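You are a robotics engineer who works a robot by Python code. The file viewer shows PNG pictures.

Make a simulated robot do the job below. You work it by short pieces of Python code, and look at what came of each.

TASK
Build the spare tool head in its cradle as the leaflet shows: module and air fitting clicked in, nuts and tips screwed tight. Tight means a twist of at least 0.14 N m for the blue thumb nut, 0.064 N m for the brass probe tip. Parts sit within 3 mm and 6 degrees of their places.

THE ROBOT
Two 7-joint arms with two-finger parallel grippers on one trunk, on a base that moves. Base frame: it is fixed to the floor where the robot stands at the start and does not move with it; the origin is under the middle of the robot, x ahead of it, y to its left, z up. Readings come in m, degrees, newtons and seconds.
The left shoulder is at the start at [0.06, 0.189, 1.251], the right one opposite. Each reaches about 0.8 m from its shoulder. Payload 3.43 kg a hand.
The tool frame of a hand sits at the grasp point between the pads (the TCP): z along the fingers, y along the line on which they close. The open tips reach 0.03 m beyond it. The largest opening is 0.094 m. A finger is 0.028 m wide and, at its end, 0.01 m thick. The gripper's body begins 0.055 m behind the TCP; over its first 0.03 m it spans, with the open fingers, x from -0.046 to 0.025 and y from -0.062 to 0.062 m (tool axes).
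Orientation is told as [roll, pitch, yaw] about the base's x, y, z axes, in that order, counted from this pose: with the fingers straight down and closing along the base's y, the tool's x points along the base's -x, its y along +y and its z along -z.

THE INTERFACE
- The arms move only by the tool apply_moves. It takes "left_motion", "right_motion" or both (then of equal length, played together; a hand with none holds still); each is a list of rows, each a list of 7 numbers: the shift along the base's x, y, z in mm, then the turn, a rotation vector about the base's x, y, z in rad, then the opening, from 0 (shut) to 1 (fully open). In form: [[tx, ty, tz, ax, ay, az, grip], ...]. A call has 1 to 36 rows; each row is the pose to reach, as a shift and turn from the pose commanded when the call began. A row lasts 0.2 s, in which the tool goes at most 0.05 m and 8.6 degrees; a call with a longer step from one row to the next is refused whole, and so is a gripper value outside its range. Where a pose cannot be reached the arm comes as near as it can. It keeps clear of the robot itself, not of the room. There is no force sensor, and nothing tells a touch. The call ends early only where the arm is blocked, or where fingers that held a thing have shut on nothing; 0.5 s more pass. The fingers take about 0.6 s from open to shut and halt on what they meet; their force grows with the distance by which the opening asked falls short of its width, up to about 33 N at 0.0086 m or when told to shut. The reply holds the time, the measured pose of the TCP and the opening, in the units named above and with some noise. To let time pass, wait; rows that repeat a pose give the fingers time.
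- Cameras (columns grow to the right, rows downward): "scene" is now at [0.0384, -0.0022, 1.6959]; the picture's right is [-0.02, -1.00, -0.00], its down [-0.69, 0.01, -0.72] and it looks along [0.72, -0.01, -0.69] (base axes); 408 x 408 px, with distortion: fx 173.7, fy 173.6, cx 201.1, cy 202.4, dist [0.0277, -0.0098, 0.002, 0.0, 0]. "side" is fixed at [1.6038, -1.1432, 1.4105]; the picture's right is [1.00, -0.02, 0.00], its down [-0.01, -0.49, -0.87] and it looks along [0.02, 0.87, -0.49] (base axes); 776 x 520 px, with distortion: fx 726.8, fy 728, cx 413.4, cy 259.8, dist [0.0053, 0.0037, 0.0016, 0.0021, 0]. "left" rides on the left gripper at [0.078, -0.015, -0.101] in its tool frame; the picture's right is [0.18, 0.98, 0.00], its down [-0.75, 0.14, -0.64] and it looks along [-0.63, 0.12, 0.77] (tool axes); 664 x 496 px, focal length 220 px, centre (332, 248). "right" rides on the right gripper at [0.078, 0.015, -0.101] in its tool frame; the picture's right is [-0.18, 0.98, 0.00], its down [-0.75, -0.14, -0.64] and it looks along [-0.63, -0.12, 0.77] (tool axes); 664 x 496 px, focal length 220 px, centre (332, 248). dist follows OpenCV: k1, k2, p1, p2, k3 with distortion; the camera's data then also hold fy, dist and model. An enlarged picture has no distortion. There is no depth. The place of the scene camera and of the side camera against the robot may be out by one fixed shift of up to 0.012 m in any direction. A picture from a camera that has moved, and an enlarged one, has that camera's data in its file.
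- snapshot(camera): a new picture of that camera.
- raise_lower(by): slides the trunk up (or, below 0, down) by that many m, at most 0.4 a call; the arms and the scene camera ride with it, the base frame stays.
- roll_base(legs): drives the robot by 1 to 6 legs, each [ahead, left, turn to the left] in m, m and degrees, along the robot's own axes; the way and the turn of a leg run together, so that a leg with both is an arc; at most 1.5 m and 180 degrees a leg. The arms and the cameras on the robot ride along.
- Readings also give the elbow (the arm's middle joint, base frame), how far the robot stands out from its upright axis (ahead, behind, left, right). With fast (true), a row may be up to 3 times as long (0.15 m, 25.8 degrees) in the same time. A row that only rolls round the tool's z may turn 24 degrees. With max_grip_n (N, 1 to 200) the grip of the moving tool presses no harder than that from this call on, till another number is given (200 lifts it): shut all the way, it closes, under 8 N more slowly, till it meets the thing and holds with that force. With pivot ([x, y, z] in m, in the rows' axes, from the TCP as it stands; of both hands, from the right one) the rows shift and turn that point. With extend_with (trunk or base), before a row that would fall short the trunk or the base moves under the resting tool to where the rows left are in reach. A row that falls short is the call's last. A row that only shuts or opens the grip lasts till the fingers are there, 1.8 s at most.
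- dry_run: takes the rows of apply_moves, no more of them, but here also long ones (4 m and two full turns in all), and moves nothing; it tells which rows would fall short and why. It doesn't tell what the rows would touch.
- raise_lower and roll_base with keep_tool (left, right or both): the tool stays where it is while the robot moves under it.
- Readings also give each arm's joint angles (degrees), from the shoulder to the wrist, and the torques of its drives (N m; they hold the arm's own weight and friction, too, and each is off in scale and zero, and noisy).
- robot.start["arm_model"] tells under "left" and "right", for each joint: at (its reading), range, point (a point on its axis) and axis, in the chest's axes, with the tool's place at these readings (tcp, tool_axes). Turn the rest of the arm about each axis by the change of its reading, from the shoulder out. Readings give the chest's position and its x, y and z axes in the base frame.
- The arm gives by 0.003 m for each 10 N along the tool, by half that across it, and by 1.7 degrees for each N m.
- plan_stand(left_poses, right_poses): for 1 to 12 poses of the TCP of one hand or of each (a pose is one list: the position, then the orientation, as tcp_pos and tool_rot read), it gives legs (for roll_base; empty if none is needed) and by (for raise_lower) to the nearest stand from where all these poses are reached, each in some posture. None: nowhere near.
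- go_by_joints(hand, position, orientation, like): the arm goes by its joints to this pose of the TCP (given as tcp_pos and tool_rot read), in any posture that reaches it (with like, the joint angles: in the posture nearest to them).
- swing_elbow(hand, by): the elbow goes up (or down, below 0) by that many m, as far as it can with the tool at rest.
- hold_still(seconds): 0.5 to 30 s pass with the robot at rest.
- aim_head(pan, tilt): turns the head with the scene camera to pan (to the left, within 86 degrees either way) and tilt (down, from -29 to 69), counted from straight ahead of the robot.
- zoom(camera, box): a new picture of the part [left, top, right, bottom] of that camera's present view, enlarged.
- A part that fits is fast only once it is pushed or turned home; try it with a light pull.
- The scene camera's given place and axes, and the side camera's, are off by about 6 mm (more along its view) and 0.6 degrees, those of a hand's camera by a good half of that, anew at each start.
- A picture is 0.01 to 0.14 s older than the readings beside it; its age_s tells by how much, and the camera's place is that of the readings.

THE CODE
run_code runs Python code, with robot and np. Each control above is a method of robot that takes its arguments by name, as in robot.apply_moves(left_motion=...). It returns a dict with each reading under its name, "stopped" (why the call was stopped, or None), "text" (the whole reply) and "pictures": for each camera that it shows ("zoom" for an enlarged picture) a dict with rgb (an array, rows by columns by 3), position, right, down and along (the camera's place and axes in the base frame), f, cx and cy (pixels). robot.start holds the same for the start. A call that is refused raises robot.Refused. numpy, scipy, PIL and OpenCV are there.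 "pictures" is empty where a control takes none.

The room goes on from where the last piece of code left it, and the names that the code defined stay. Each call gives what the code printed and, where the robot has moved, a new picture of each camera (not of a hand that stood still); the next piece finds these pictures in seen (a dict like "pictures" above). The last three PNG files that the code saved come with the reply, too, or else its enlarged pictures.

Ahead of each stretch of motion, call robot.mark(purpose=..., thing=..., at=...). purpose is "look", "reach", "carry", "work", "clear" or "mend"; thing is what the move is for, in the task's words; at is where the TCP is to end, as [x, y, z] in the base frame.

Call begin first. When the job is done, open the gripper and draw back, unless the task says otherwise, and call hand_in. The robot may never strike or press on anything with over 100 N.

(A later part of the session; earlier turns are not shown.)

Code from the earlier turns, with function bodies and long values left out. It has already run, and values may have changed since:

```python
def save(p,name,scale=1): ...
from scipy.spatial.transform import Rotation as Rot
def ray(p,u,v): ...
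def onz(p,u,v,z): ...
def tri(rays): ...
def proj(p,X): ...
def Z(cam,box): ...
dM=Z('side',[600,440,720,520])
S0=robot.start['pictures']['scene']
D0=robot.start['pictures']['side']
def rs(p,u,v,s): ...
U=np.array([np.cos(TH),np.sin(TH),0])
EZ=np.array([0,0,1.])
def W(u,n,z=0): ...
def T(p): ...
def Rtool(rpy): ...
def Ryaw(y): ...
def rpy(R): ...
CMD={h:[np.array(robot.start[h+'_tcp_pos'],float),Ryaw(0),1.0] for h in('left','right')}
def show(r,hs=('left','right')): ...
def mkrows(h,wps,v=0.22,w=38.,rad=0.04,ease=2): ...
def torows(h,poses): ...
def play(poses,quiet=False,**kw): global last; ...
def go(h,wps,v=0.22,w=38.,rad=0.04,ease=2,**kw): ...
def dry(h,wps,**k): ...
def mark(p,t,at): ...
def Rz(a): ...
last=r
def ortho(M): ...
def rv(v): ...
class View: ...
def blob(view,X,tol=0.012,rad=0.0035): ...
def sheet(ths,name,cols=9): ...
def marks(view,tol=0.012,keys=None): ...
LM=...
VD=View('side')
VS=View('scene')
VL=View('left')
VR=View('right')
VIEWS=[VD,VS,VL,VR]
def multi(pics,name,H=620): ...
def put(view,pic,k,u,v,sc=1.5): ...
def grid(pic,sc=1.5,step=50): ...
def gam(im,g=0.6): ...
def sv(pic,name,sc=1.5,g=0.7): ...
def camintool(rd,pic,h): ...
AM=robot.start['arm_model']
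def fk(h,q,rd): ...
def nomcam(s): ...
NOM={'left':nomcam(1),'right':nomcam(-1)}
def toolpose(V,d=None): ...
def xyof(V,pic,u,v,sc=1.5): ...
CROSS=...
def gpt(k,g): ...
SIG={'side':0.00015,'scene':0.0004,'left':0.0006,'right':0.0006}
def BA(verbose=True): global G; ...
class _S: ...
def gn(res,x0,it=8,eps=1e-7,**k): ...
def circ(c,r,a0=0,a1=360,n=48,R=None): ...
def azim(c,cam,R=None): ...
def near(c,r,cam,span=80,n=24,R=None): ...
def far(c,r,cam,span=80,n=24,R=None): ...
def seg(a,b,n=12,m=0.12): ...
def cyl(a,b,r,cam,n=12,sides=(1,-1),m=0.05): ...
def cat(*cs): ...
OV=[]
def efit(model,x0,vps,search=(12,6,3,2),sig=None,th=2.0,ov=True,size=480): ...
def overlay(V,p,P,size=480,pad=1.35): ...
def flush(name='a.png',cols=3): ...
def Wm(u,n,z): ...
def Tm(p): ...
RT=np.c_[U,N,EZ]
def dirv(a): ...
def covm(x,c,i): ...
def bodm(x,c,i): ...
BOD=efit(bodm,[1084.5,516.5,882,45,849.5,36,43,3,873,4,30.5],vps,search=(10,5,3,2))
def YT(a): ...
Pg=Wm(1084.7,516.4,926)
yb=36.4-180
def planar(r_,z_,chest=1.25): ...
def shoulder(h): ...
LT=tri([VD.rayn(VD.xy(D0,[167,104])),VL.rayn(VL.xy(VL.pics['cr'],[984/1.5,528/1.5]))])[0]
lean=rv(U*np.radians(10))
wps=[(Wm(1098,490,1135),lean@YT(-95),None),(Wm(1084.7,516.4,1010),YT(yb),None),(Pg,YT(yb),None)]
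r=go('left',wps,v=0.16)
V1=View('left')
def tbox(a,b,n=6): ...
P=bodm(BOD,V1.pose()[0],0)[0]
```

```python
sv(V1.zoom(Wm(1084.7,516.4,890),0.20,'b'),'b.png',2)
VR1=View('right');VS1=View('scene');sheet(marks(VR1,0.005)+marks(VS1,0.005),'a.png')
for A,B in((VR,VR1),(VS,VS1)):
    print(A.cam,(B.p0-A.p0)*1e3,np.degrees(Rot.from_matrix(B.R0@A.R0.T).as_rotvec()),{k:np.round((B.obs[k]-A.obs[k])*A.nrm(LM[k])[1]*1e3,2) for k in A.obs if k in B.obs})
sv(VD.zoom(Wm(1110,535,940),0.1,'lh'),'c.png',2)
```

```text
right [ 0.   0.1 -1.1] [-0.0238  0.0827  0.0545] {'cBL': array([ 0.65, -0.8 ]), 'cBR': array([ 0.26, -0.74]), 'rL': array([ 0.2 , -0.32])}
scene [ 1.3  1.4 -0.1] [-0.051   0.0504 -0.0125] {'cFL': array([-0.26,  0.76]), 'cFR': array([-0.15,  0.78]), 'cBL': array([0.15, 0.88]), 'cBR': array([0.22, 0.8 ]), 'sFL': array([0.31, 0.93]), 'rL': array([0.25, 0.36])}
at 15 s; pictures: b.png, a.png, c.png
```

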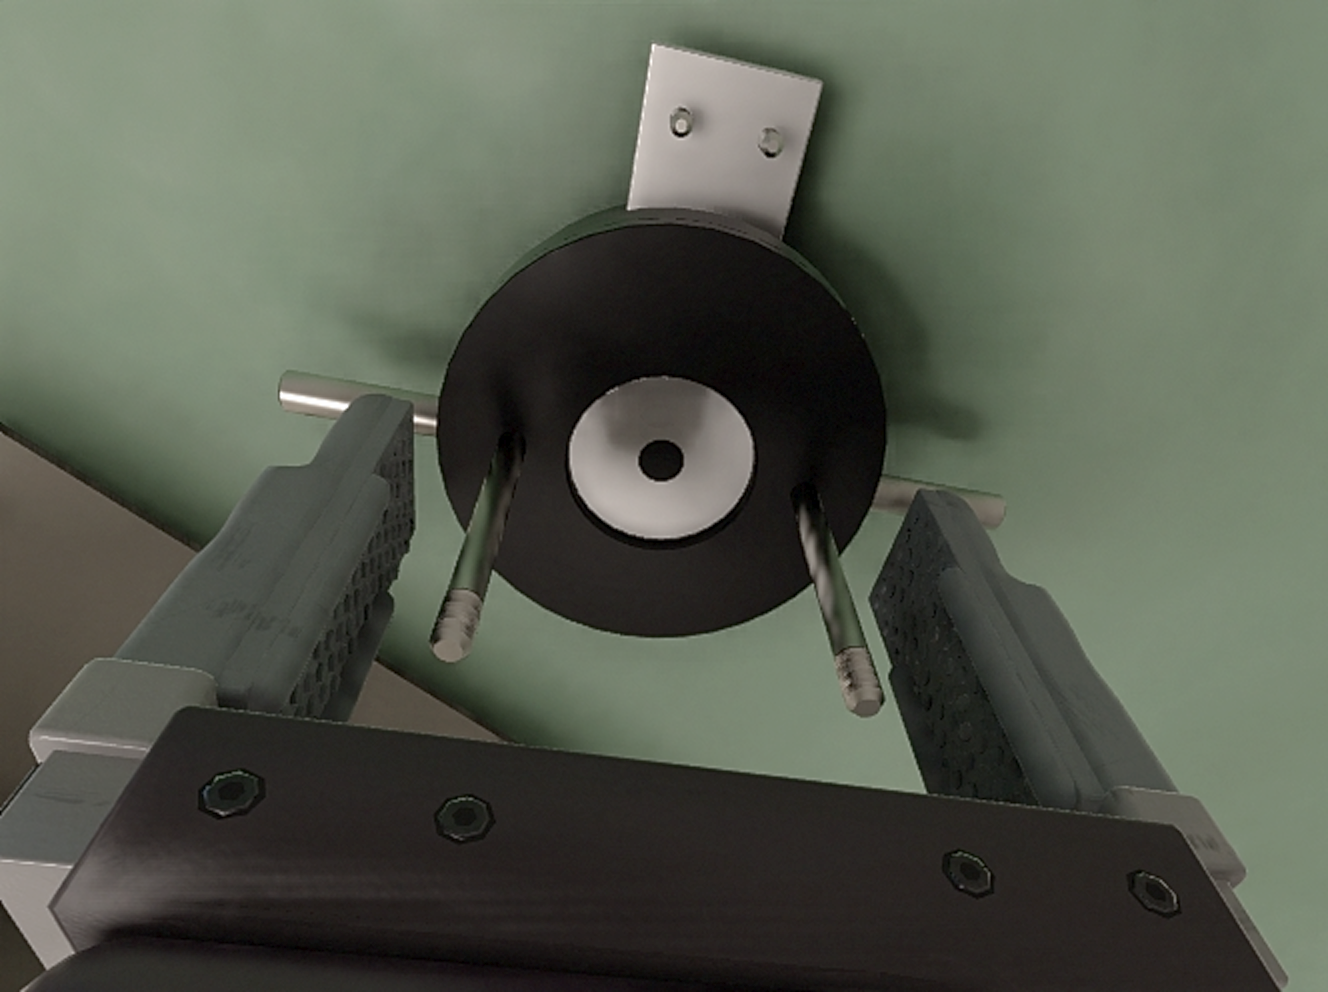

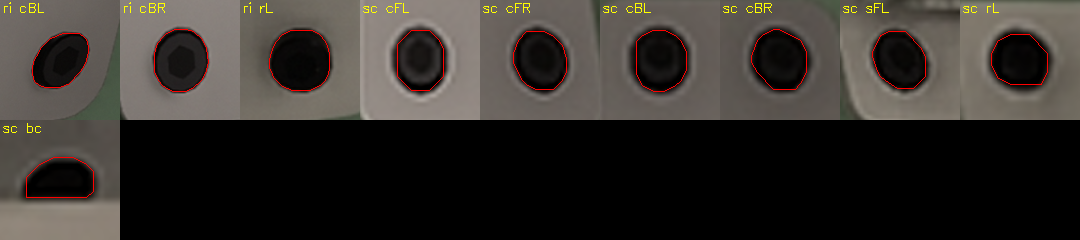

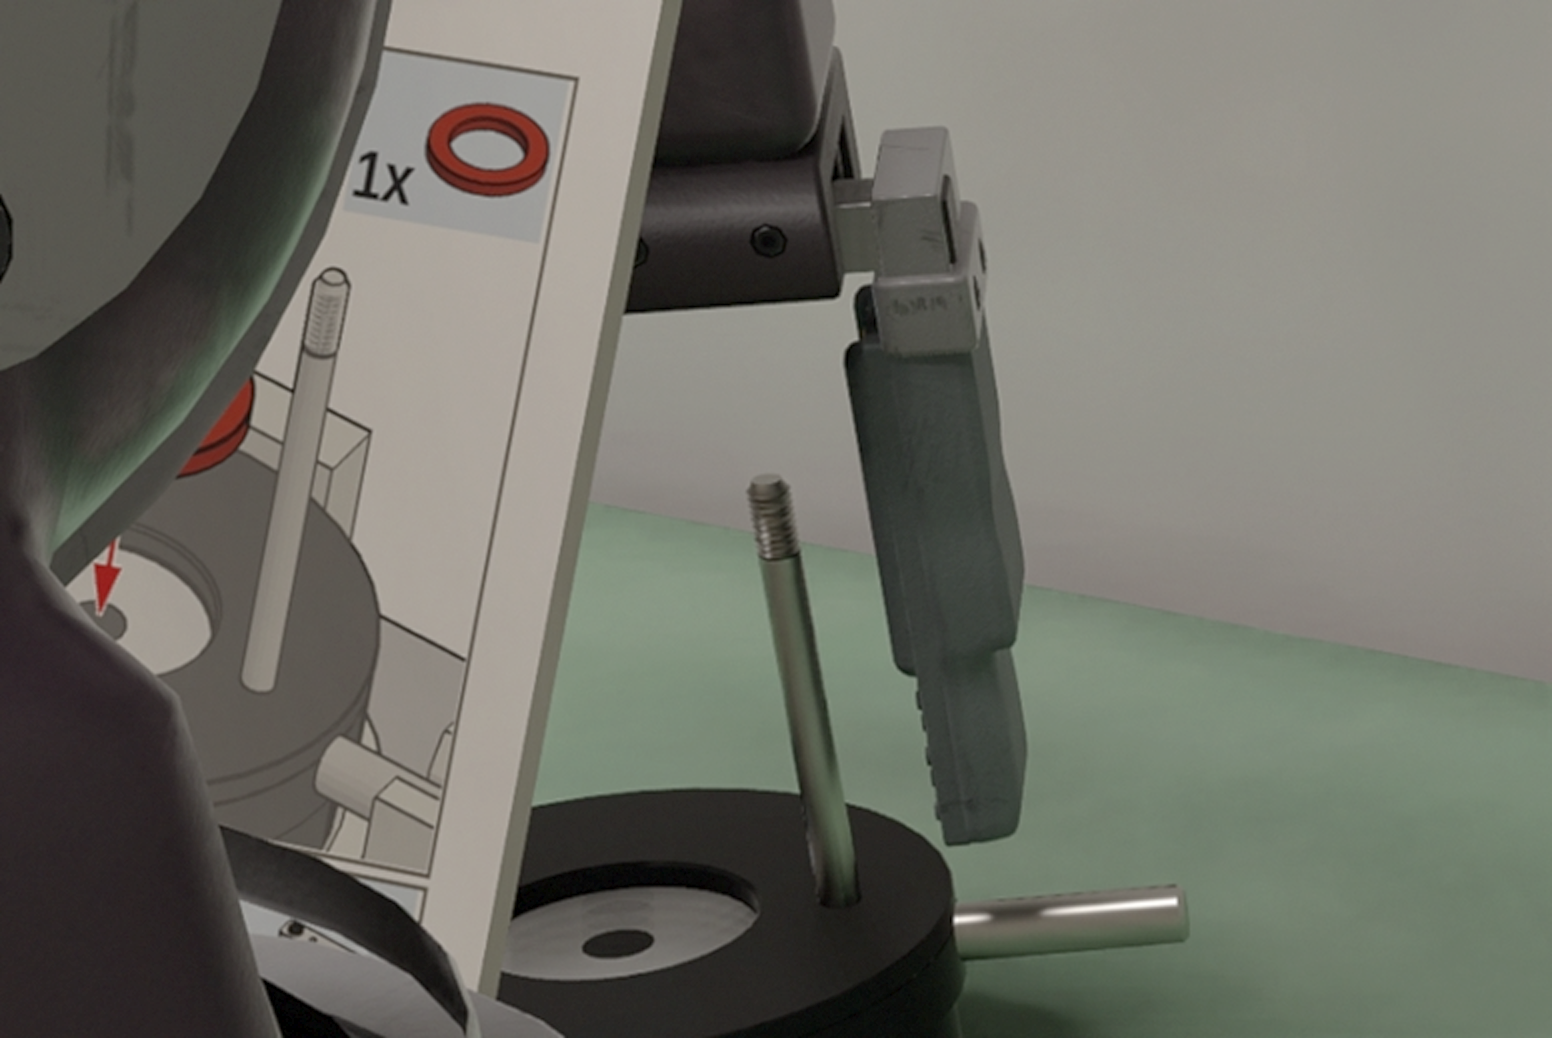

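```python
VS1.obs.pop('bc')
put(V1,'b','bc',661,460,2);put(V1,'b','bs1',865,706,2);put(V1,'b','bs2',450,650,2)
put(VD,'lh','bs1',766.5,480,2)
put(V1,'b','pin1',770,145,2);put(V1,'b','pin2',681,125,2)
put(VL,'body','pin1',739,445);put(VL,'body','pin2',772,381)
CROSS.append((VD,V1,'@t3',xyof(VD,'lh',948,843,2)))
VIEWS+=[V1,VR1,VS1];BA()
p,R=toolpose(V1);print(Tm(p),rpy(R))
for k in('bc','bs1','bs2','pin1','pin2'):print(k,R.T@(LM[k]-p)*1e3)
```

```text
side {'cFL': 0.2, 'cFR': 0.2, 'cBL': 0.3, 'cBR': 0.0, 'sFL': 0.2, 'rL': 0.3, 'bc': 0.4, 'bs1': 0.4}
scene {'cFL': 0.4, 'cFR': 0.3, 'cBL': 0.4, 'cBR': 0.5, 'sFL': 0.2, 'rL': 0.1}
left {'bc': 0.9, 'bs1': 1.0, 'bs2': 1.2, 'cFR': 0.5, 'cBR': 0.2, 'sFL': 0.6, 'pin1': 0.7, 'pin2': 0.2}
right {'cBL': 0.3, 'cBR': 0.2, 'rL': 0.4, 'bc': 0.2, 'bs1': 0.8}
left {'bc': 0.2, 'bs1': 0.3, 'bs2': 0.4, 'pin1': 0.2, 'pin2': 0.1}
right {'cBL': 0.1, 'cBR': 0.1, 'rL': 0.3}
scene {'cFL': 0.3, 'cFR': 0.4, 'cBL': 0.5, 'cBR': 0.2, 'sFL': 0.3, 'rL': 0.3}
left self [0.1 0.1 0.1 0.3 0.9 0.3 0.1 0.2]
right self [0.3 0.3 0.3 0.2 1.  1.  0.2]
side [ 1.53  6.13 12.03] [-0.03  0.18  0.14]
scene [-3.63  6.2  18.53] [-0.1  -0.77 -0.21]
left [-1.36  0.9  -0.74] [0.   0.01 0.16]
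right [ 0.47 -2.23 -4.6 ] [ 0.32 -0.25  0.2 ]
 view scene [ 0.    0.04 -0.08] [-0.    0.   -0.01]
 view left [-0.48 -0.15  0.27] [-0.07  0.06 -0.  ]
 view right [-0.15  0.06 -0.53] [-0.02 -0.02  0.  ]
 view left [ 0.07 -0.22  0.21] [-0.01 -0.06 -0.04]
 view right [0.56 0.25 0.16] [ 0.04 -0.07 -0.04]
 view scene [-0.    0.    0.02] [0.   0.   0.02]
cFL [1335.45  203.04  859.65]
cFR [1495.86  204.68  859.65]
cBL [1334.4   333.13  859.65]
cBR [1494.78  334.83  859.65]
sFL [1620.42  184.92  854.69]
rL [1537.65  460.41  863.67]
bc [1083.4   516.87  877.55]
bs1 [1108.51  534.93  945.35]
bs2 [1058.84  498.28  945.39]
pin1 [1054.7   569.    871.72]
pin2 [1042.05  559.68  871.83]
G [ 24.402   39.4258  21.6225 -64.3183  13.7411  47.9458  30.03  ]
[1084.95  515.7   925.25] [ -0.0217   0.2566 -78.9081]
bc [ 1.6471 -0.5273 47.7071]
bs1 [  1.481   30.3738 -20.1017]
bs2 [  1.6625 -31.3554 -20.1158]
pin1 [60.5808  7.5078 53.7984]
pin2 [60.6458 -8.2055 53.6962]
at 15 s; pictures: none, as the robot has not moved
```

```python
vps=[(V,V.pics['body']) for V in(VD,VR,VL)]
BOD=efit(bodm,[1083.5,516.7,881,46.7,848.7,36.4,43,2.9,872.7,3.9,31],vps,search=(4,3,2),ov=False)
ZT=848.7
VD.zoom(Wm(1943,200,865),0.07,'mod')
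for uv in((368,562),(655,657)):print(Tm(VD.onz(dM,*uv,ZT/1e3,1.5)))
for uv in((402,405),(690,499),(720,378),(436,288),(570,344)):print(Tm(VD.onz(dM,*uv,(ZT+28)/1e3,1.5)))
def boxm(C,R,a,b,h,cam,n=8):
    P=lambda i,j,k:C+R@np.array([i*a,j*b,k*h]);cl=R.T@(cam-C)
    vis={('x',1):cl[0]>a,('x',-1):cl[0]<-a,('y',1):cl[1]>b,('y',-1):cl[1]<-b,('z',1):cl[2]>h,('z',0):cl[2]<0};E=[]
    for i in(1,-1):
        for j in(1,-1):
            if vis['x',i]!=vis['y',j]:E.append(seg(P(i,j,0),P(i,j,1),n))
        for k in(0,1):
            if vis['x',i] or vis['z',k]:E.append(seg(P(i,-1,k),P(i,1,k),n))
            if vis['y',i] or vis['z',k]:E.append(seg(P(-1,i,k),P(1,i,k),n))
    return cat(*E)
CC=np.mean([LM[k] for k in('cFL','cFR','cBL','cBR')],0);d=T(LM['cFR']-LM['cFL']+LM['cBR']-LM['cBL']);CY=np.degrees(np.arctan2(d[1],d[0]));print(Tm(CC),CY)
wl=[(Wm(1086,516,985),YT(yb),None),(Wm(1270,505,1000),YT(-125),None),(Wm(1400,455,1005),YT(-85),None),(Wm(1430,340,1005),YT(-30),None),(Wm(1415.1,270.5,985),YT(CY),None)]
dry('left',wl,v=0.14)
```

```text
fit [1083.58  517.02  880.92   46.33  849.08   36.15   43.85    2.9   873.18
    3.77   30.79] med 0.5 in 237 / 432
[1931.09  212.35  848.7 ]
[1958.84  211.61  848.7 ]
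[1931.21  205.96  876.7 ]
[1958.28  205.08  876.7 ]
[1958.96  222.2   876.7 ]
[1931.81  222.98  876.7 ]
[1944.97  220.78  876.7 ]
[1415.12  268.92  859.65] 0.5963436849350999
27 rows
every row is in reach
at 15 s; pictures: scene, side, 122_zoom.png
```

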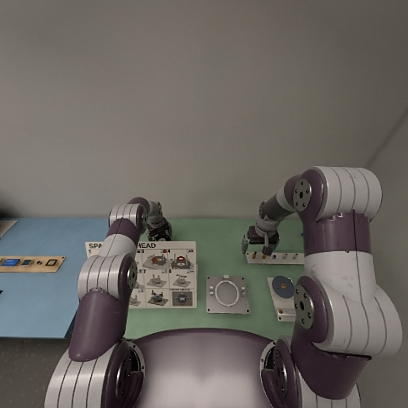

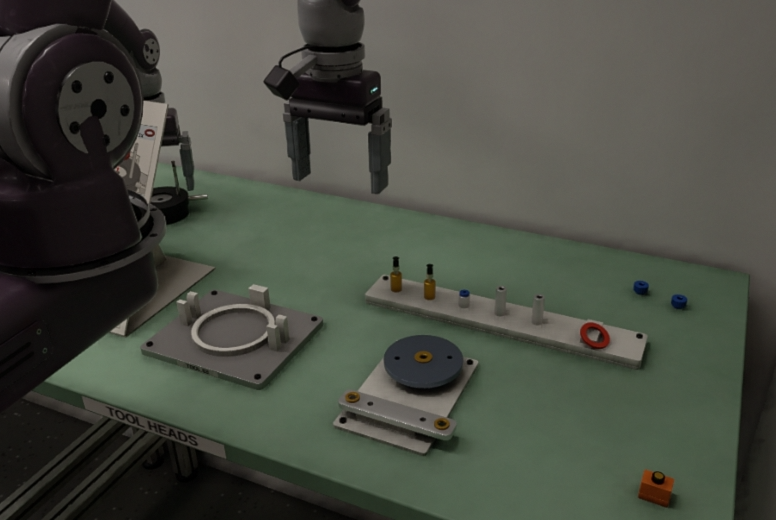

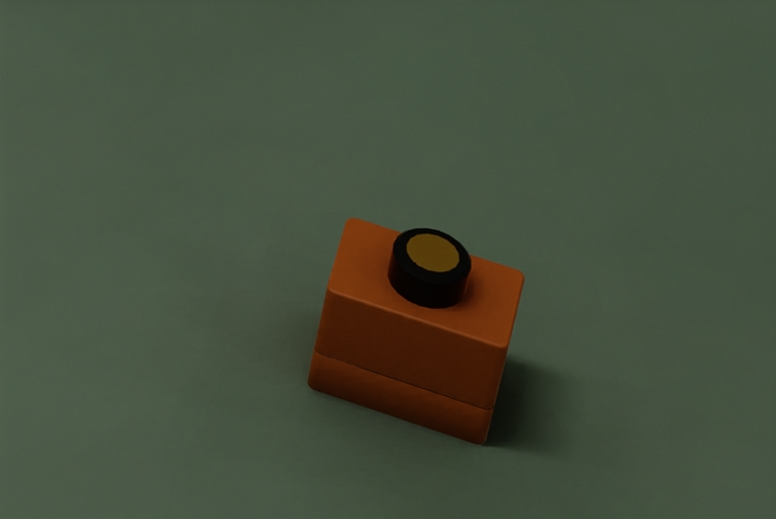

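```python
HP=np.array([[x,y,z] for x in(0.06,0.085,0.11) for y in(-0.035,0,0.035) for z in(-0.088,-0.11,-0.135)]+[[x,y,z] for x in(-0.046,0.025) for y in(-0.062,0.062) for z in(-0.055,-0.085,-0.11)]+[[x,y,z] for x in(-.014,.014) for y in(-0.062,0.062) for z in(0.03,0,-0.03)])
LA=T(Wm(1281,362,1113));LB=T(Wm(1281,215,849))
def leafd(P):
    P=P@RT;d=(LA-LB)[1:];s=np.clip((P[:,1:]-LB[1:])@d/(d@d),0,1);q=LB[1:]+s[:,None]*d
    return np.hypot(np.linalg.norm(P[:,1:]-q,axis=1),np.maximum(0,P[:,0]-1.283)).min()
def clear(ps):return [int(leafd(p+HP@R.T)*1e3) for p,R,g in ps]
Ph=Wm(1415.0,270.9,954)
wl=[(Wm(1086,516,990),YT(yb),None),(Wm(1260,490,1040),YT(-125),None),(Wm(1390,435,1055),YT(-85),None),(Wm(1435,340,1055),YT(-35),None),(Wm(1415,270.9,1005),YT(CY),None),(Ph,YT(CY),None)]
dry('left',wl,v=0.14);print(clear(mkrows('left',wl,v=0.14)))
Pm=Wm(1945,220.5,950)
wr=[(Wm(1800,300,1060),YT(0),0.8),(Wm(1945,220.5,1010),YT(-1.8),0.55),(Pm,None,None)]
dry('right',wr)
mark('reach','tool head body',Pg)
r=play({'left':[(CMD['left'][0],CMD['left'][1],0.0)]})
```

```text
29 rows
every row is in reach
[103, 94, 82, 75, 70, 66, 62, 57, 52, 47, 49, 52, 44, 56, 35, 33, 35, 34, 45, 68, 80, 80, 82, 78, 74, 72, 69, 69, 69]
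14 rows
every row is in reach
t 15.7 stopped None base [1.1659, -0.6236, 66.7] chest [1.1657, -0.6225, 1.2508]
left [ 1.2003 -0.0018  0.9275] [-0.1, 0.1, -79.0] w 0.0673 err mm [-1.1 -0.9  1.5] 
   q [2.8, 69.2, 9.7, 57.0, -0.2, 44.0, -148.1] tq [0.23, -18.46, -10.92, -2.56, -0.09, -0.15, 0.03]
at 16 s; pictures: scene, left, side
```

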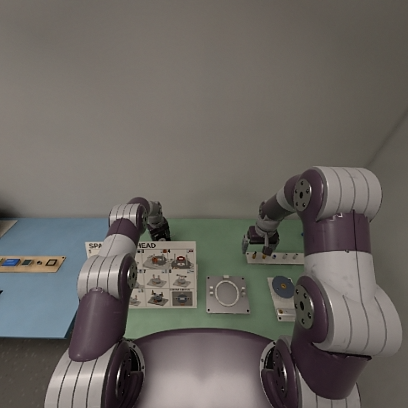

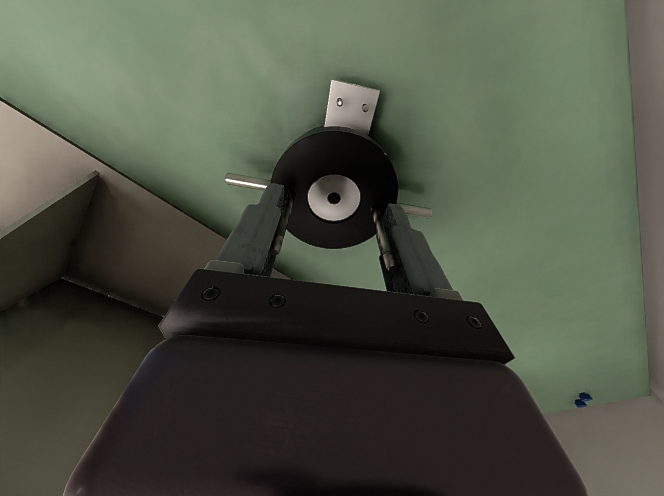

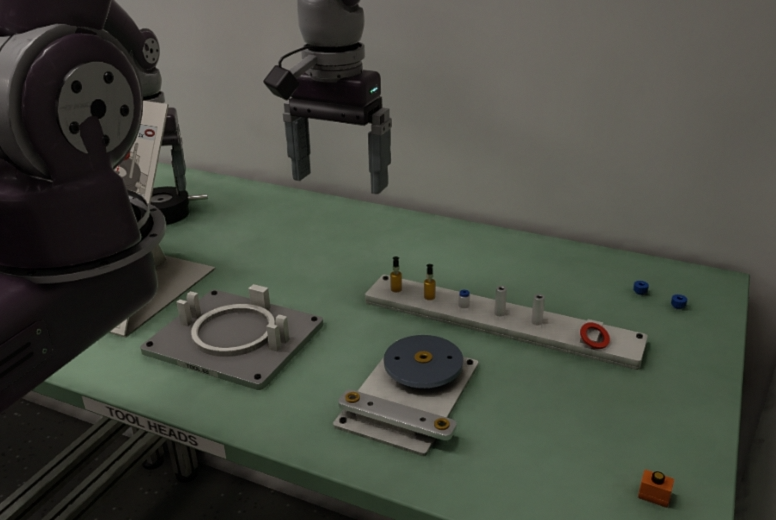

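```python
mark('carry','tool head body',Wm(1415,270.9,936))
r=play({'left':mkrows('left',wl,v=0.14),'right':mkrows('right',wr,v=0.18)})
SCR=['cFL','cFR','cBL','cBR','sFL','rL','rR']
V2=View('left');VR2=View('right');VS2=View('scene')
LM['rR']=(lambda o,d:o+d*(LM['rL'][2]-o[2])/d[2])(*VD.rayn(VD.obs['rR']))
sheet(marks(V2,0.004,SCR)+marks(VR2,0.004,SCR)+marks(VS2,0.004,SCR),'a.png')
sv(V2.zoom(Wm(1415,269,905),0.2,'b'),'b.png',2);sv(VD.zoom(Wm(1415,269,900),0.15,'b'),'c.png')
```

```text
t 22.6 stopped None base [1.1659, -0.6236, 66.7] chest [1.1674, -0.6245, 1.2548]
left [ 1.3919 -0.3679  0.9572] [0.2, -0.1, 65.1] w 0.0673 err mm [-1.9 -3.2  3.2] 
   q [-47.8, 41.8, 25.4, 91.7, -0.4, 20.9, 46.7] tq [0.11, -16.92, -10.59, -1.71, 0.01, 0.06, -0.06]
right [ 1.8513 -0.6385  0.9506] [0.2, 0.0, 62.9] w 0.0512 err mm [ 0.8 -0.2  0.6] 
   q [65.8, 56.9, 16.7, 69.1, 0.2, 37.3, -62.4] tq [0.58, -12.49, -11.43, -1.86, -0.12, 0.12, 0.0]
at 23 s; pictures: scene, right, left, side, a.png, b.png, c.png
```

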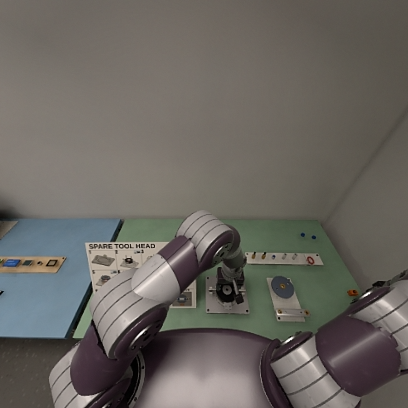

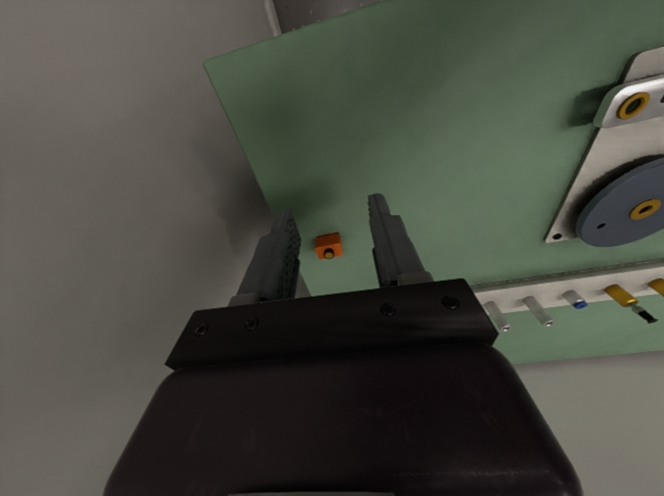

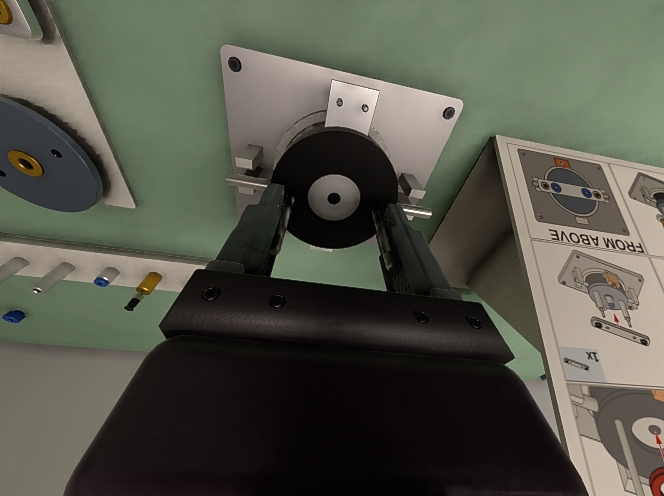

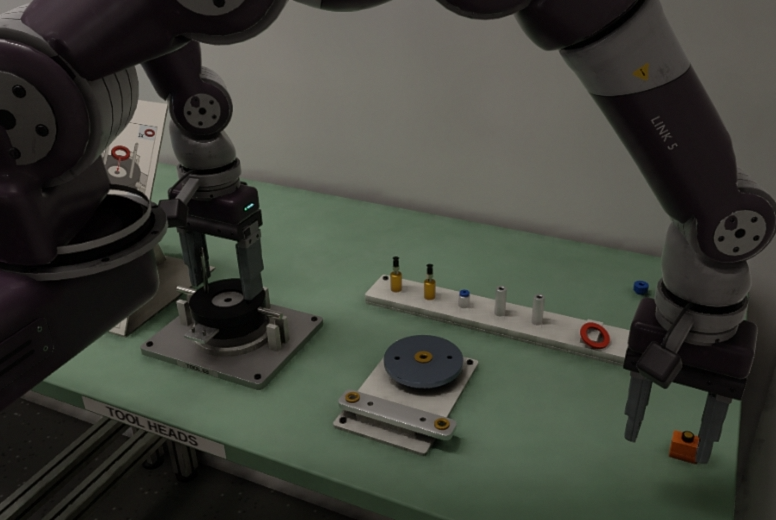

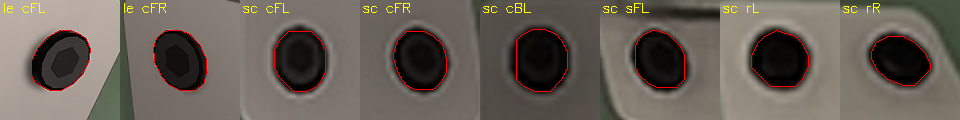

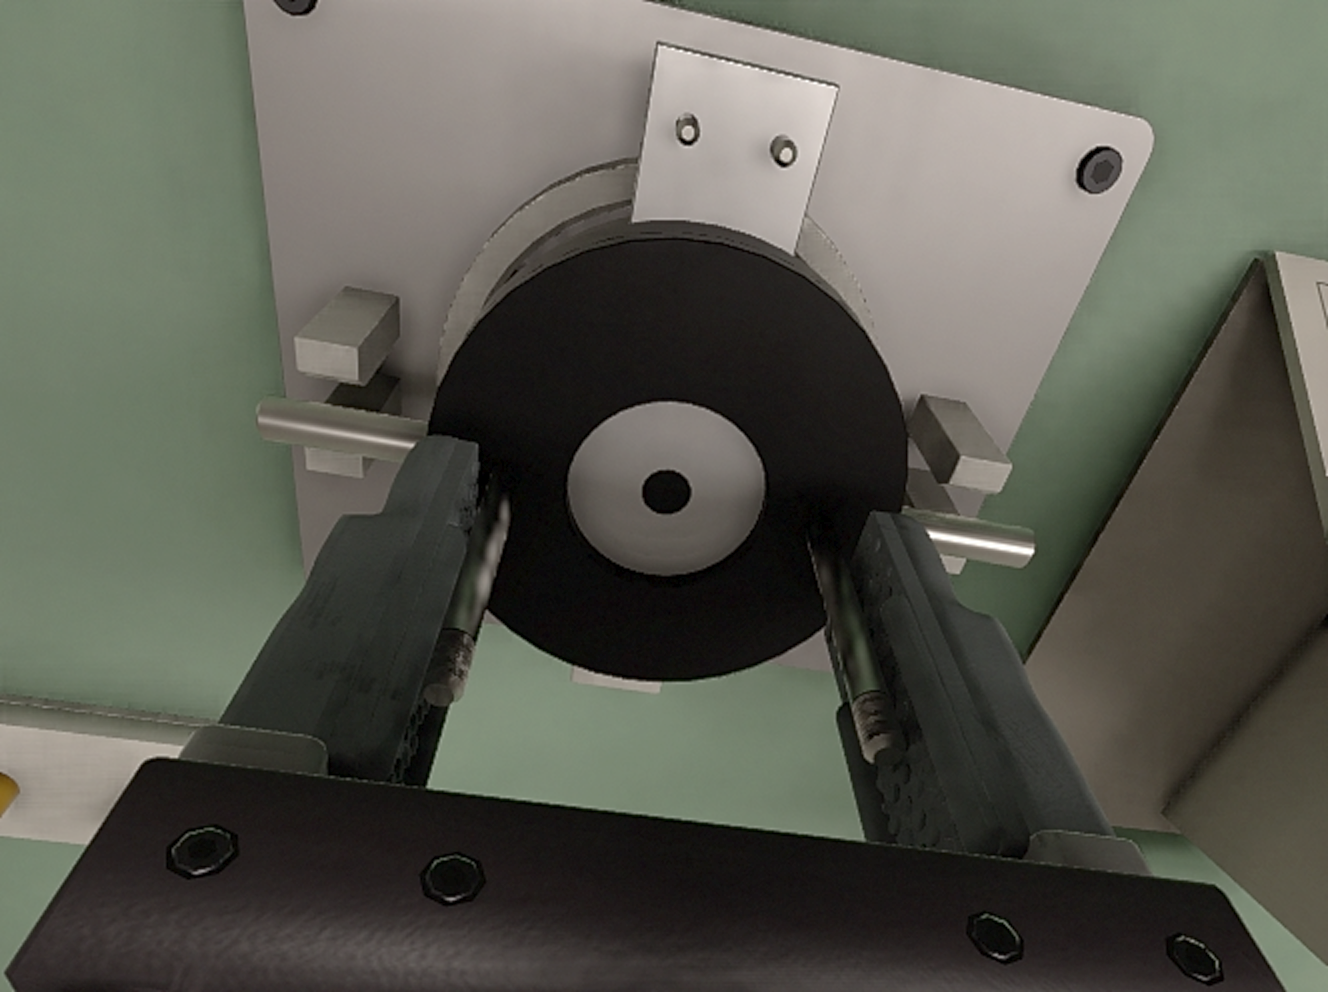

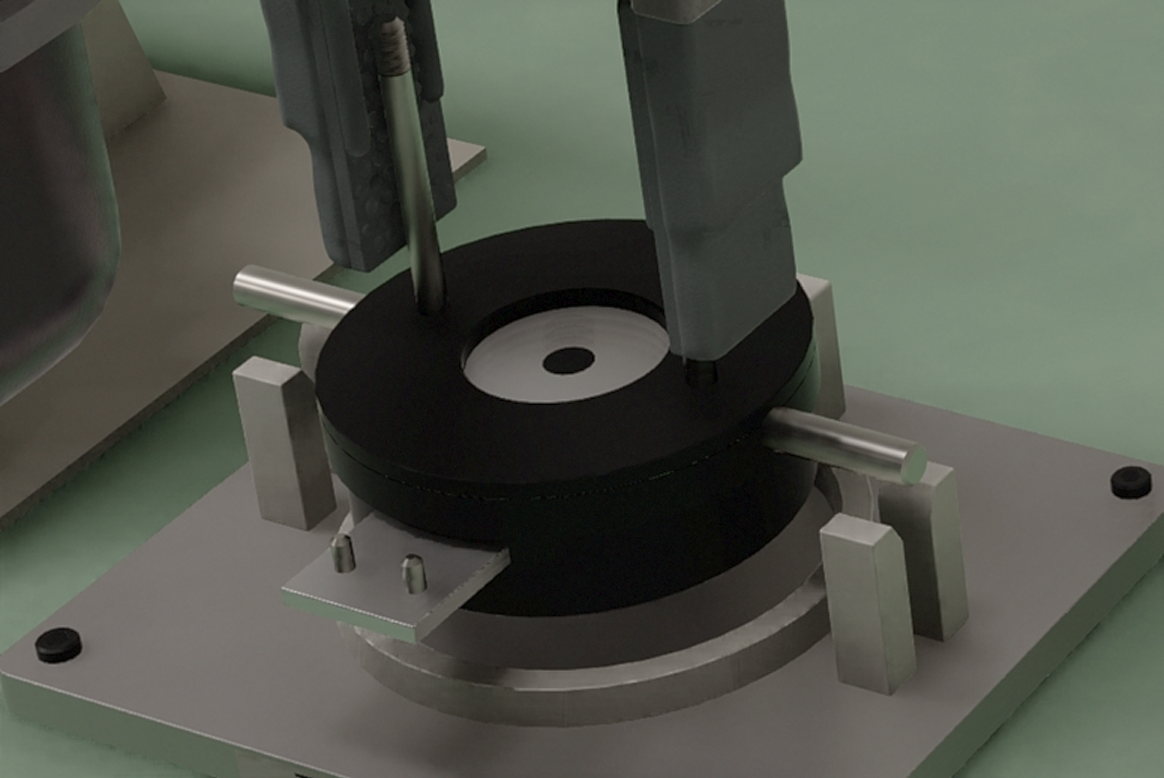

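```python
put(V2,'b','h_bc',666.5,492,2);put(VD,'b','h_bc',568.5,360)
put(V2,'b','h_p1',786,155,2);put(VD,'b','h_p1',341,537)
put(V2,'b','h_p2',687.5,133.5,2);put(VD,'b','h_p2',412.5,557.5)
VIEWS+=[V2,VS2];BA()
CC=np.mean([LM[k] for k in('cFL','cFR','cBL','cBR')],0);print('CC',Tm(CC))
d=T(LM['h_bc']-(LM['h_p1']+LM['h_p2'])/2);print('yaw',-np.degrees(np.arctan2(d[0],d[1])),d*1e3)
p,R=toolpose(V2);print(Tm(p),rpy(R),R.T@(LM['h_bc']-p)*1e3)
p,R=toolpose(VR2);print(Tm(p),rpy(R))
M0=tri([VR2.rayn(VR2.xy(VR2.base,[329,255])),VD.rayn(VD.xy(D0,[688,436]))]);print(Tm(M0[0]),M0[1])
multi([VR2.zoom(M0[0],0.06,'mod'),VD.zoom(M0[0],0.06,'mod')],'a.png',500)
```

```text
side {'cFL': 0.7, 'cFR': 0.5, 'cBL': 0.3, 'cBR': 0.1, 'sFL': 0.1, 'rL': 0.4, 'rR': 0.1, 'bc': 0.4, 'bs1': 0.4, 'h_bc': 0.4, 'h_p1': 0.4, 'h_p2': 0.0}
scene {'cFL': 0.3, 'cFR': 0.4, 'cBL': 0.4, 'cBR': 0.4, 'sFL': 0.3, 'rL': 0.2}
left {'bc': 0.9, 'bs1': 0.9, 'bs2': 1.1, 'cFR': 0.6, 'cBR': 0.3, 'sFL': 0.4, 'pin1': 0.6, 'pin2': 0.3}
right {'cBL': 0.2, 'cBR': 0.2, 'rL': 0.5, 'bc': 0.3, 'bs1': 0.7}
left {'bc': 0.2, 'bs1': 0.3, 'bs2': 0.4, 'pin1': 0.2, 'pin2': 0.1}
right {'cBL': 0.1, 'cBR': 0.1, 'rL': 0.2}
scene {'cFL': 0.3, 'cFR': 0.4, 'cBL': 0.5, 'cBR': 0.2, 'sFL': 0.4, 'rL': 0.3}
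left {'cFL': 0.5, 'cFR': 0.4, 'h_bc': 0.3, 'h_p1': 0.3, 'h_p2': 0.0}
scene {'cFL': 0.3, 'cFR': 0.4, 'cBL': 0.3, 'sFL': 0.4, 'rL': 0.1, 'rR': 0.2}
left self [0.1 0.  0.2 0.5 1.  0.3 0.2 0.1]
right self [0.4 0.3 0.3 0.3 1.1 1.  0.2]
side [ 1.83  7.   11.16] [0.01 0.18 0.11]
scene [-1.26  7.28 17.04] [-0.   -0.92 -0.17]
left [-1.39  0.92 -0.89] [0.01 0.02 0.18]
right [ 0.46 -2.25 -4.76] [ 0.3  -0.25  0.19]
 view scene [ 0.01  0.04 -0.1 ] [-0.    0.   -0.02]
 view left [-0.4  -0.2   0.17] [-0.07  0.06  0.01]
 view right [ 0.01 -0.04 -0.74] [-0.   -0.04  0.01]
 view left [-0.   -0.15  0.03] [-0.   -0.05 -0.04]
 view right [0.7  0.24 0.04] [ 0.03 -0.09 -0.03]
 view scene [ 0.01  0.   -0.  ] [0.   0.   0.01]
 view left [-0.33  0.1   0.6 ] [ 0.01  0.07 -0.02]
 view scene [-0.01 -0.01  0.05] [0.   0.   0.02]
cFL [1335.75  202.9   859.21]
cFR [1496.24  204.62  859.21]
cBL [1334.5   333.2   859.21]
cBR [1495.03  334.97  859.21]
sFL [1620.82  184.97  854.13]
rL [1537.89  460.71  863.36]
rR [1891.19  464.67  863.37]
bc [1083.3   516.96  877.31]
bs1 [1108.44  535.    945.2 ]
h_bc [1414.56  266.93  907.52]
h_p1 [1406.8   208.07  901.57]
h_p2 [1422.9   208.24  901.54]
bs2 [1058.71  498.32  945.23]
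pin1 [1054.56  569.14  871.5 ]
pin2 [1041.9   559.81  871.6 ]
G [ 24.4091  39.4885  21.6572 -64.3862  13.7547  47.9968  30.0442]
CC [1415.38  268.92  859.21]
yaw 0.28179589638071134 [-0.2891 58.7734  5.9594]
[1414.56  268.63  955.26] [ 0.1867 -0.155  65.0811] [ 1.8347 -0.1373 47.7414]
[1945.52  220.14  950.61] [ 0.2725  0.0907 62.8613]
[1967.15  301.26  863.9 ] [0.0002910243572469317, 0.00029102435724695074]
at 23 s; pictures: a.png
```

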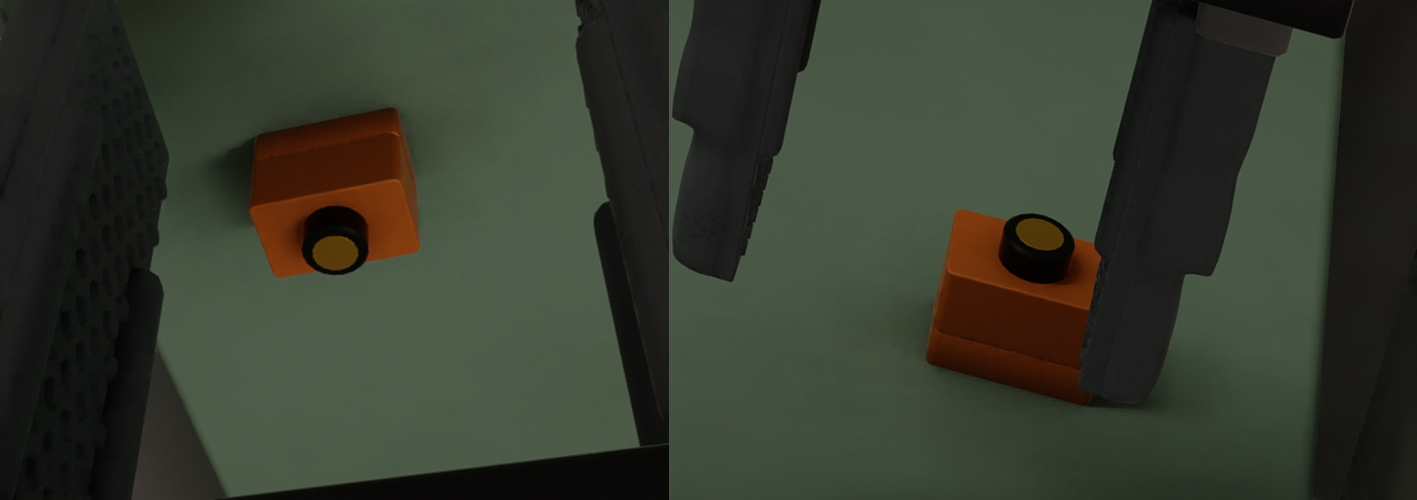

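```python
def dT(u=0,n=0,z=0):return Wm(u,n,z)
p0,R0_,_=CMD['left'];p,R=toolpose(V2)
Rn=Ryaw(rpy(R)[2]+0.3)@R.T@R0_
mark('carry','tool head body',p0+dT(0.7,2.1,-20.6))
r=go('left',[(p0+dT(0.7,2.1,-4),Rn,None),(p0+dT(0.7,2.1,-20.6),Rn,None)],v=0.02,rad=0.002,ease=1)
V3=View('left');sheet(marks(V3,0.004,SCR[:2]),'a.png')
multi([V3.zoom(Wm(1415,269,885),0.2,'b'),VD.zoom(Wm(1415,269,890),0.15,'b')],'c.png',520)
def locate(V,pr=True):
    ks=[k for k in V.obs if k in LM];o=np.array([V.obs[k] for k in ks]);X=np.array([LM[k] for k in ks])
    if ks:
        def res(d):return np.r_[((V.nrm(X,V.pose(None,d))[0]-o)/(SIG[V.cam]*(1+0.5*(o*o).sum(1)))[:,None]).ravel(),d/np.r_[[0.0005]*3,[0.0012]*3]]
        s=gn(res,np.zeros(6));V.d=s.x
    if pr:
        print(V.cam,ks,'d',Tm(V.R0@V.d[:3]),np.round(np.degrees(T(V.R0@V.d[3:])),2),'res',np.round(np.abs(s.r[:-6]).max(),1) if ks else None)
        if V.cam in NOM:p,R=toolpose(V);print('  tool',Tm(p),np.round(rpy(R),2),'minus cmd',Tm(p-V.cmd[V.cam][0]),np.round(np.degrees(T(Rot.from_matrix(R@V.cmd[V.cam][1].T).as_rotvec())),2))
locate(V3)
xy,_=blob(VD,Wm(1415.4,269,887),0.005,0.004);xy2,_=blob(V3,Wm(1415.4,269,887),0.005,0.0048);print(Tm(tri([VD.rayn(xy),V3.rayn(xy2)])[0]))
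```

```text
t 24.2 stopped None base [1.1658, -0.6236, 66.7] chest [1.1665, -0.6256, 1.2539]
left [ 1.3959 -0.3655  0.9371] [-0.1, 0.1, 65.5] w 0.0673 err mm [ 0.6 -2.4  3.7] 
   q [-47.6, 45.4, 25.7, 88.9, 0.4, 20.0, 46.2] tq [-0.6, -15.53, -10.05, -1.89, 0.03, -0.74, 0.08]
left ['cFL', 'cFR'] d [-0.46 -0.59 -0.11] [-0.04  0.03 -0.01] res 0.2
  tool [1415.88  271.06  935.21] [ 0.04  0.14 65.49] minus cmd [ 0.18 -1.94  1.81] [0.01 0.22 0.09]
Traceback (most recent call last):
  File "code32", line 18, in <module>
    xy,_=blob(VD,Wm(1415.4,269,887),0.005,0.004);xy2,_=blob(V3,Wm(1415.4,269,887),0.005,0.0048);print(Tm(tri([VD.rayn(xy),V3.rayn(xy2)])[0]))
                                                                                                              ~~~~~~~^^^^
  File "code12", line 23, in rayn
    p,R=s.pose();d=R@np.r_[xy,1.];return p,d/np.linalg.norm(d)
                   ~^~~~~~~~~~~~~
ValueError: matmul: Input operand 1 has a mismatch in its core dimension 0, with gufunc signature (n?,k),(k,m?)->(n?,m?) (size 2 is different from 3)
at 24 s; pictures: scene, left, side, a.png, c.png
```

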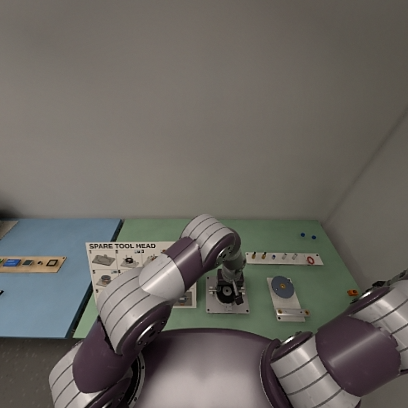

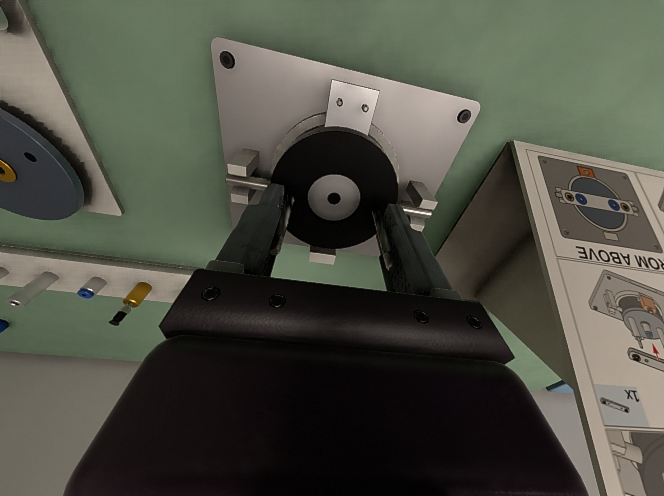

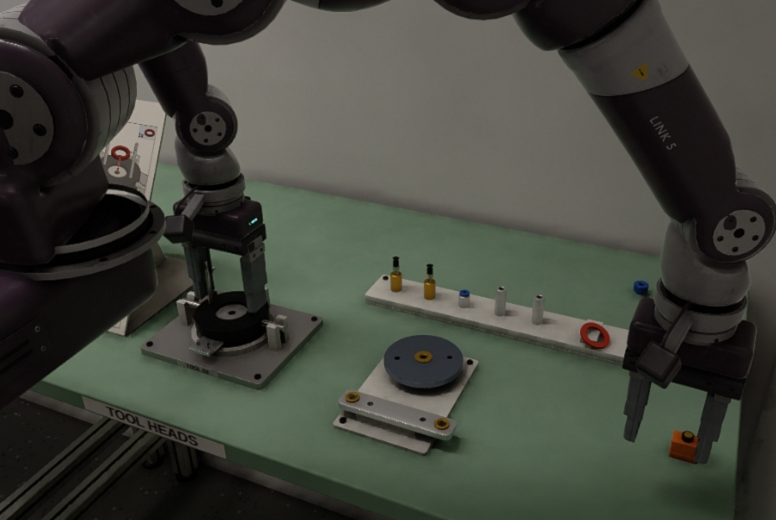

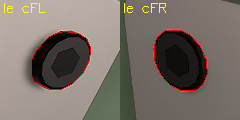

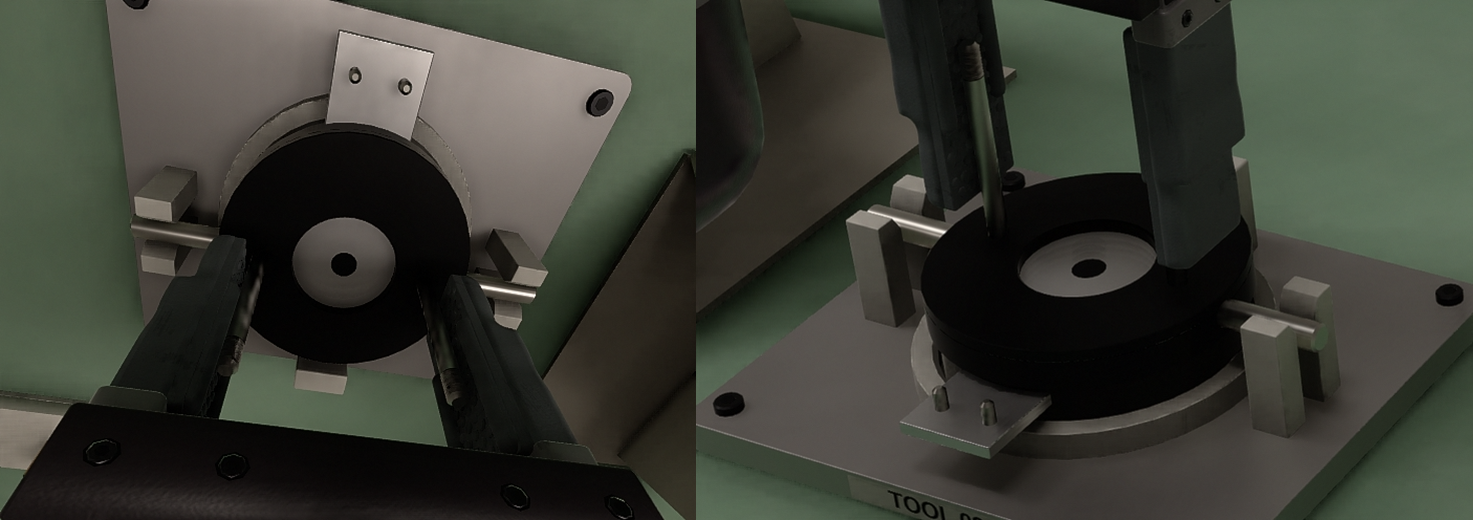

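```python
ZT=848.4
print(Tm(VD.onz(VD.pics['mod'],1041-669,234,(ZT+28.5)/1e3,500/519)),Tm(VR2.onz(VR2.pics['mod'],335,253,(ZT+28.5)/1e3,500/496)))
def modm(x,c,i):
    C=Wm(*x[:3]);R=RT@Rz(x[3])
    return cat(boxm(C,R,x[4]/1e3,x[5]/1e3,x[6]/1e3,c),circ(C+EZ*x[7]/1e3,x[8]/1e3,n=20))
m=Tm(VD.onz(VD.pics['mod'],1041-669,234,(ZT+28.5)/1e3,500/519))
MOD=efit(modm,[m[0],m[1],ZT,0,14,9,22,28.5,3.8],[(VR2,VR2.pics['mod']),(VD,VD.pics['mod'])],sig=[9,9,.1,9,2,2,2,2,2]);flush()
PARK=Wm(1170,200,1055)
p0=CMD['left'][0];g0=CMD['left'][2];CMD['left'][2]=0.88
wl=[(p0+dT(0,0,85),None,None),(Wm(1370,210,1055),None,None),(PARK,YT(0),None)]
dry('left',wl);print(clear(mkrows('left',wl)));CMD['left'][2]=g0
Pm=Wm(MOD[0],MOD[1]-4,ZT+36)
dry('right',[(Pm+dT(0,0,45),YT(MOD[3]),0.5),(Pm,None,None)])
```

```text
[1965.69  289.87  876.9 ] [1964.54  290.85  876.9 ]
fit [1964.87  291.45  848.33   -0.54   13.7     9.14   21.03   27.8     4.22] med 0.77 in 73 / 168
11 rows
every row is in reach
[69, 69, 66, 63, 73, 80, 81, 83, 84, 85, 86]
5 rows
every row is in reach
at 24 s; pictures: scene, side, a.png
```

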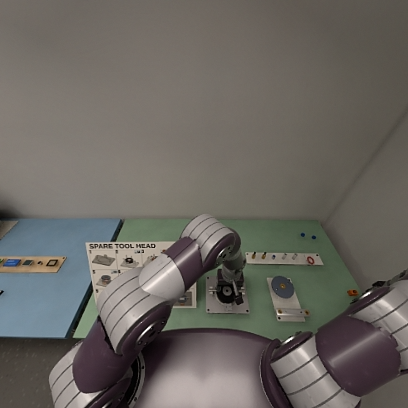

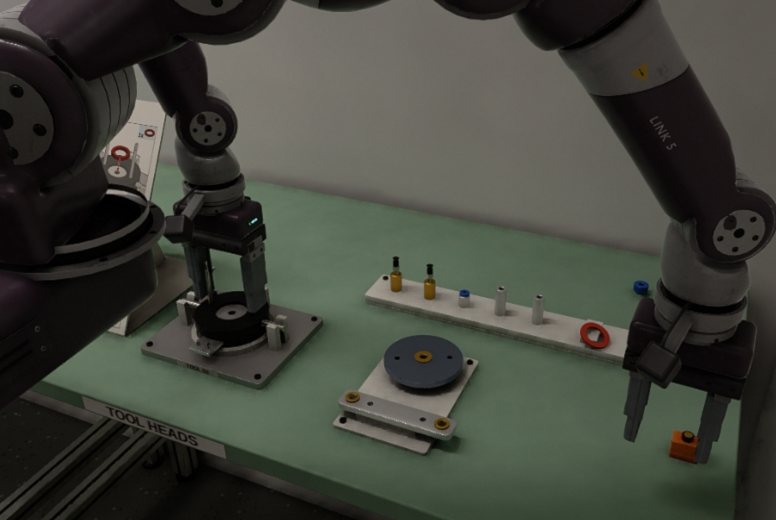

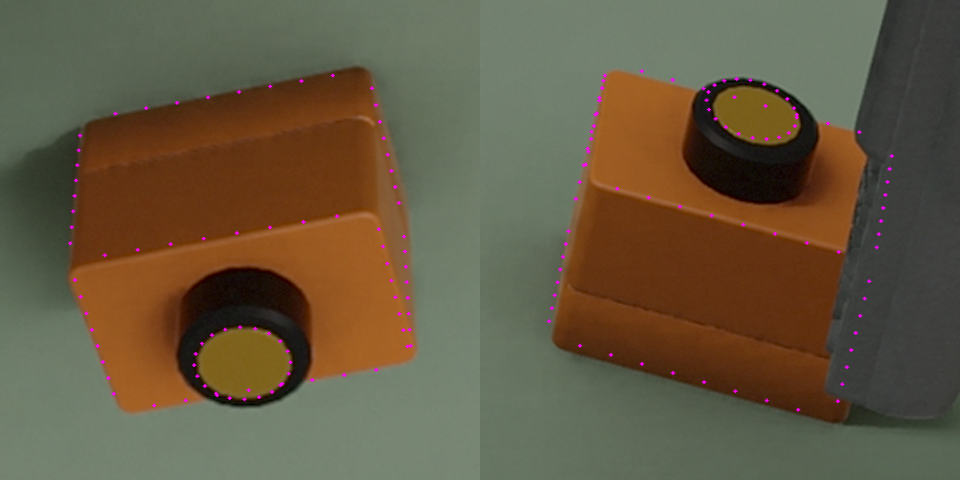

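```python
def grip(h,g,**k):return play({h:[(CMD[h][0],CMD[h][1],g)]},**k)
mark('clear','tool head body',PARK)
grip('left',0.88,quiet=True)
r=go('left',wl,v=0.2)
mark('reach','module',Pm)
r=go('right',[(Pm+dT(0,0,45),YT(MOD[3]),0.5),(Pm,None,None)],v=0.12)
VL4=View('left');VR4=View('right');VS4=View('scene');SCR.append('sBR')
LM['sBR']=(lambda o,d:o+d*(LM['sFL'][2]-o[2])/d[2])(*VD.rayn(VD.obs['sBR']))
sheet(marks(VL4,0.004,SCR)+marks(VR4,0.004,SCR)+marks(VS4,0.003,SCR[:-1]),'a.png')
for V in(VL4,VR4,VS4):locate(V)
multi([VL4.zoom(Wm(1415,260,900),0.16,'b'),VD.zoom(Wm(1415,260,905),0.15,'b')],'c.png',600)
x=efit(modm,MOD,[(VR4,VR4.zoom(Wm(*MOD[:2],862),0.06))],sig=[9,9,.1,9,2,2,2,2,2]);flush('b.png')
```

```text
t 28.2 stopped None base [1.1659, -0.6236, 66.7] chest [1.1671, -0.6252, 1.2543]
left [ 1.1428 -0.3264  1.056 ] [-0.2, 0.0, 64.5] w 0.0826 err mm [ 0.7 -3.2  1. ] 
   q [-13.1, 2.0, 33.9, 133.6, 1.4, 10.5, 9.6] tq [-0.41, -7.27, -6.51, -0.73, 0.11, 0.02, -0.11]
t 30.0 stopped None base [1.1659, -0.6236, 66.7] chest [1.1674, -0.625, 1.2543]
right [ 1.8962 -0.5873  0.8862] [0.1, -0.1, 63.6] w 0.048 err mm [-1.  -0.9  1.8] 
   q [60.3, 79.9, 7.8, 45.7, 0.3, 46.5, -57.7] tq [0.42, -14.14, -11.72, -2.03, -0.11, -0.04, 0.01]
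left ['cFL', 'cFR', 'cBL', 'cBR', 'rL'] d [-0.79 -0.01 -0.17] [ 0.02  0.05 -0.02] res 0.9
  tool [1170.59  198.23 1055.56] [ 0.03 -0.02 64.47] minus cmd [ 0.59 -1.77  0.56] [ 0.02  0.03 -0.03]
right [] d [0. 0. 0.] [0. 0. 0.] res None
  tool [1963.41  289.54  886.07] [ 0.15 -0.15 63.64] minus cmd [-1.46  2.09  1.67] [ 0.15  0.15 -0.32]
scene ['cFL', 'cFR', 'cBL', 'cBR', 'sFL', 'rL', 'rR'] d [-0.01 -0.03  0.06] [0.   0.   0.01] res 0.6
fit [1964.29  293.95  848.33    0.21   14.81   11.4    15.98   26.12    5.38] med 0.75 in 36 / 84
at 30 s; pictures: scene, right, left, side, a.png, c.png, b.png
```

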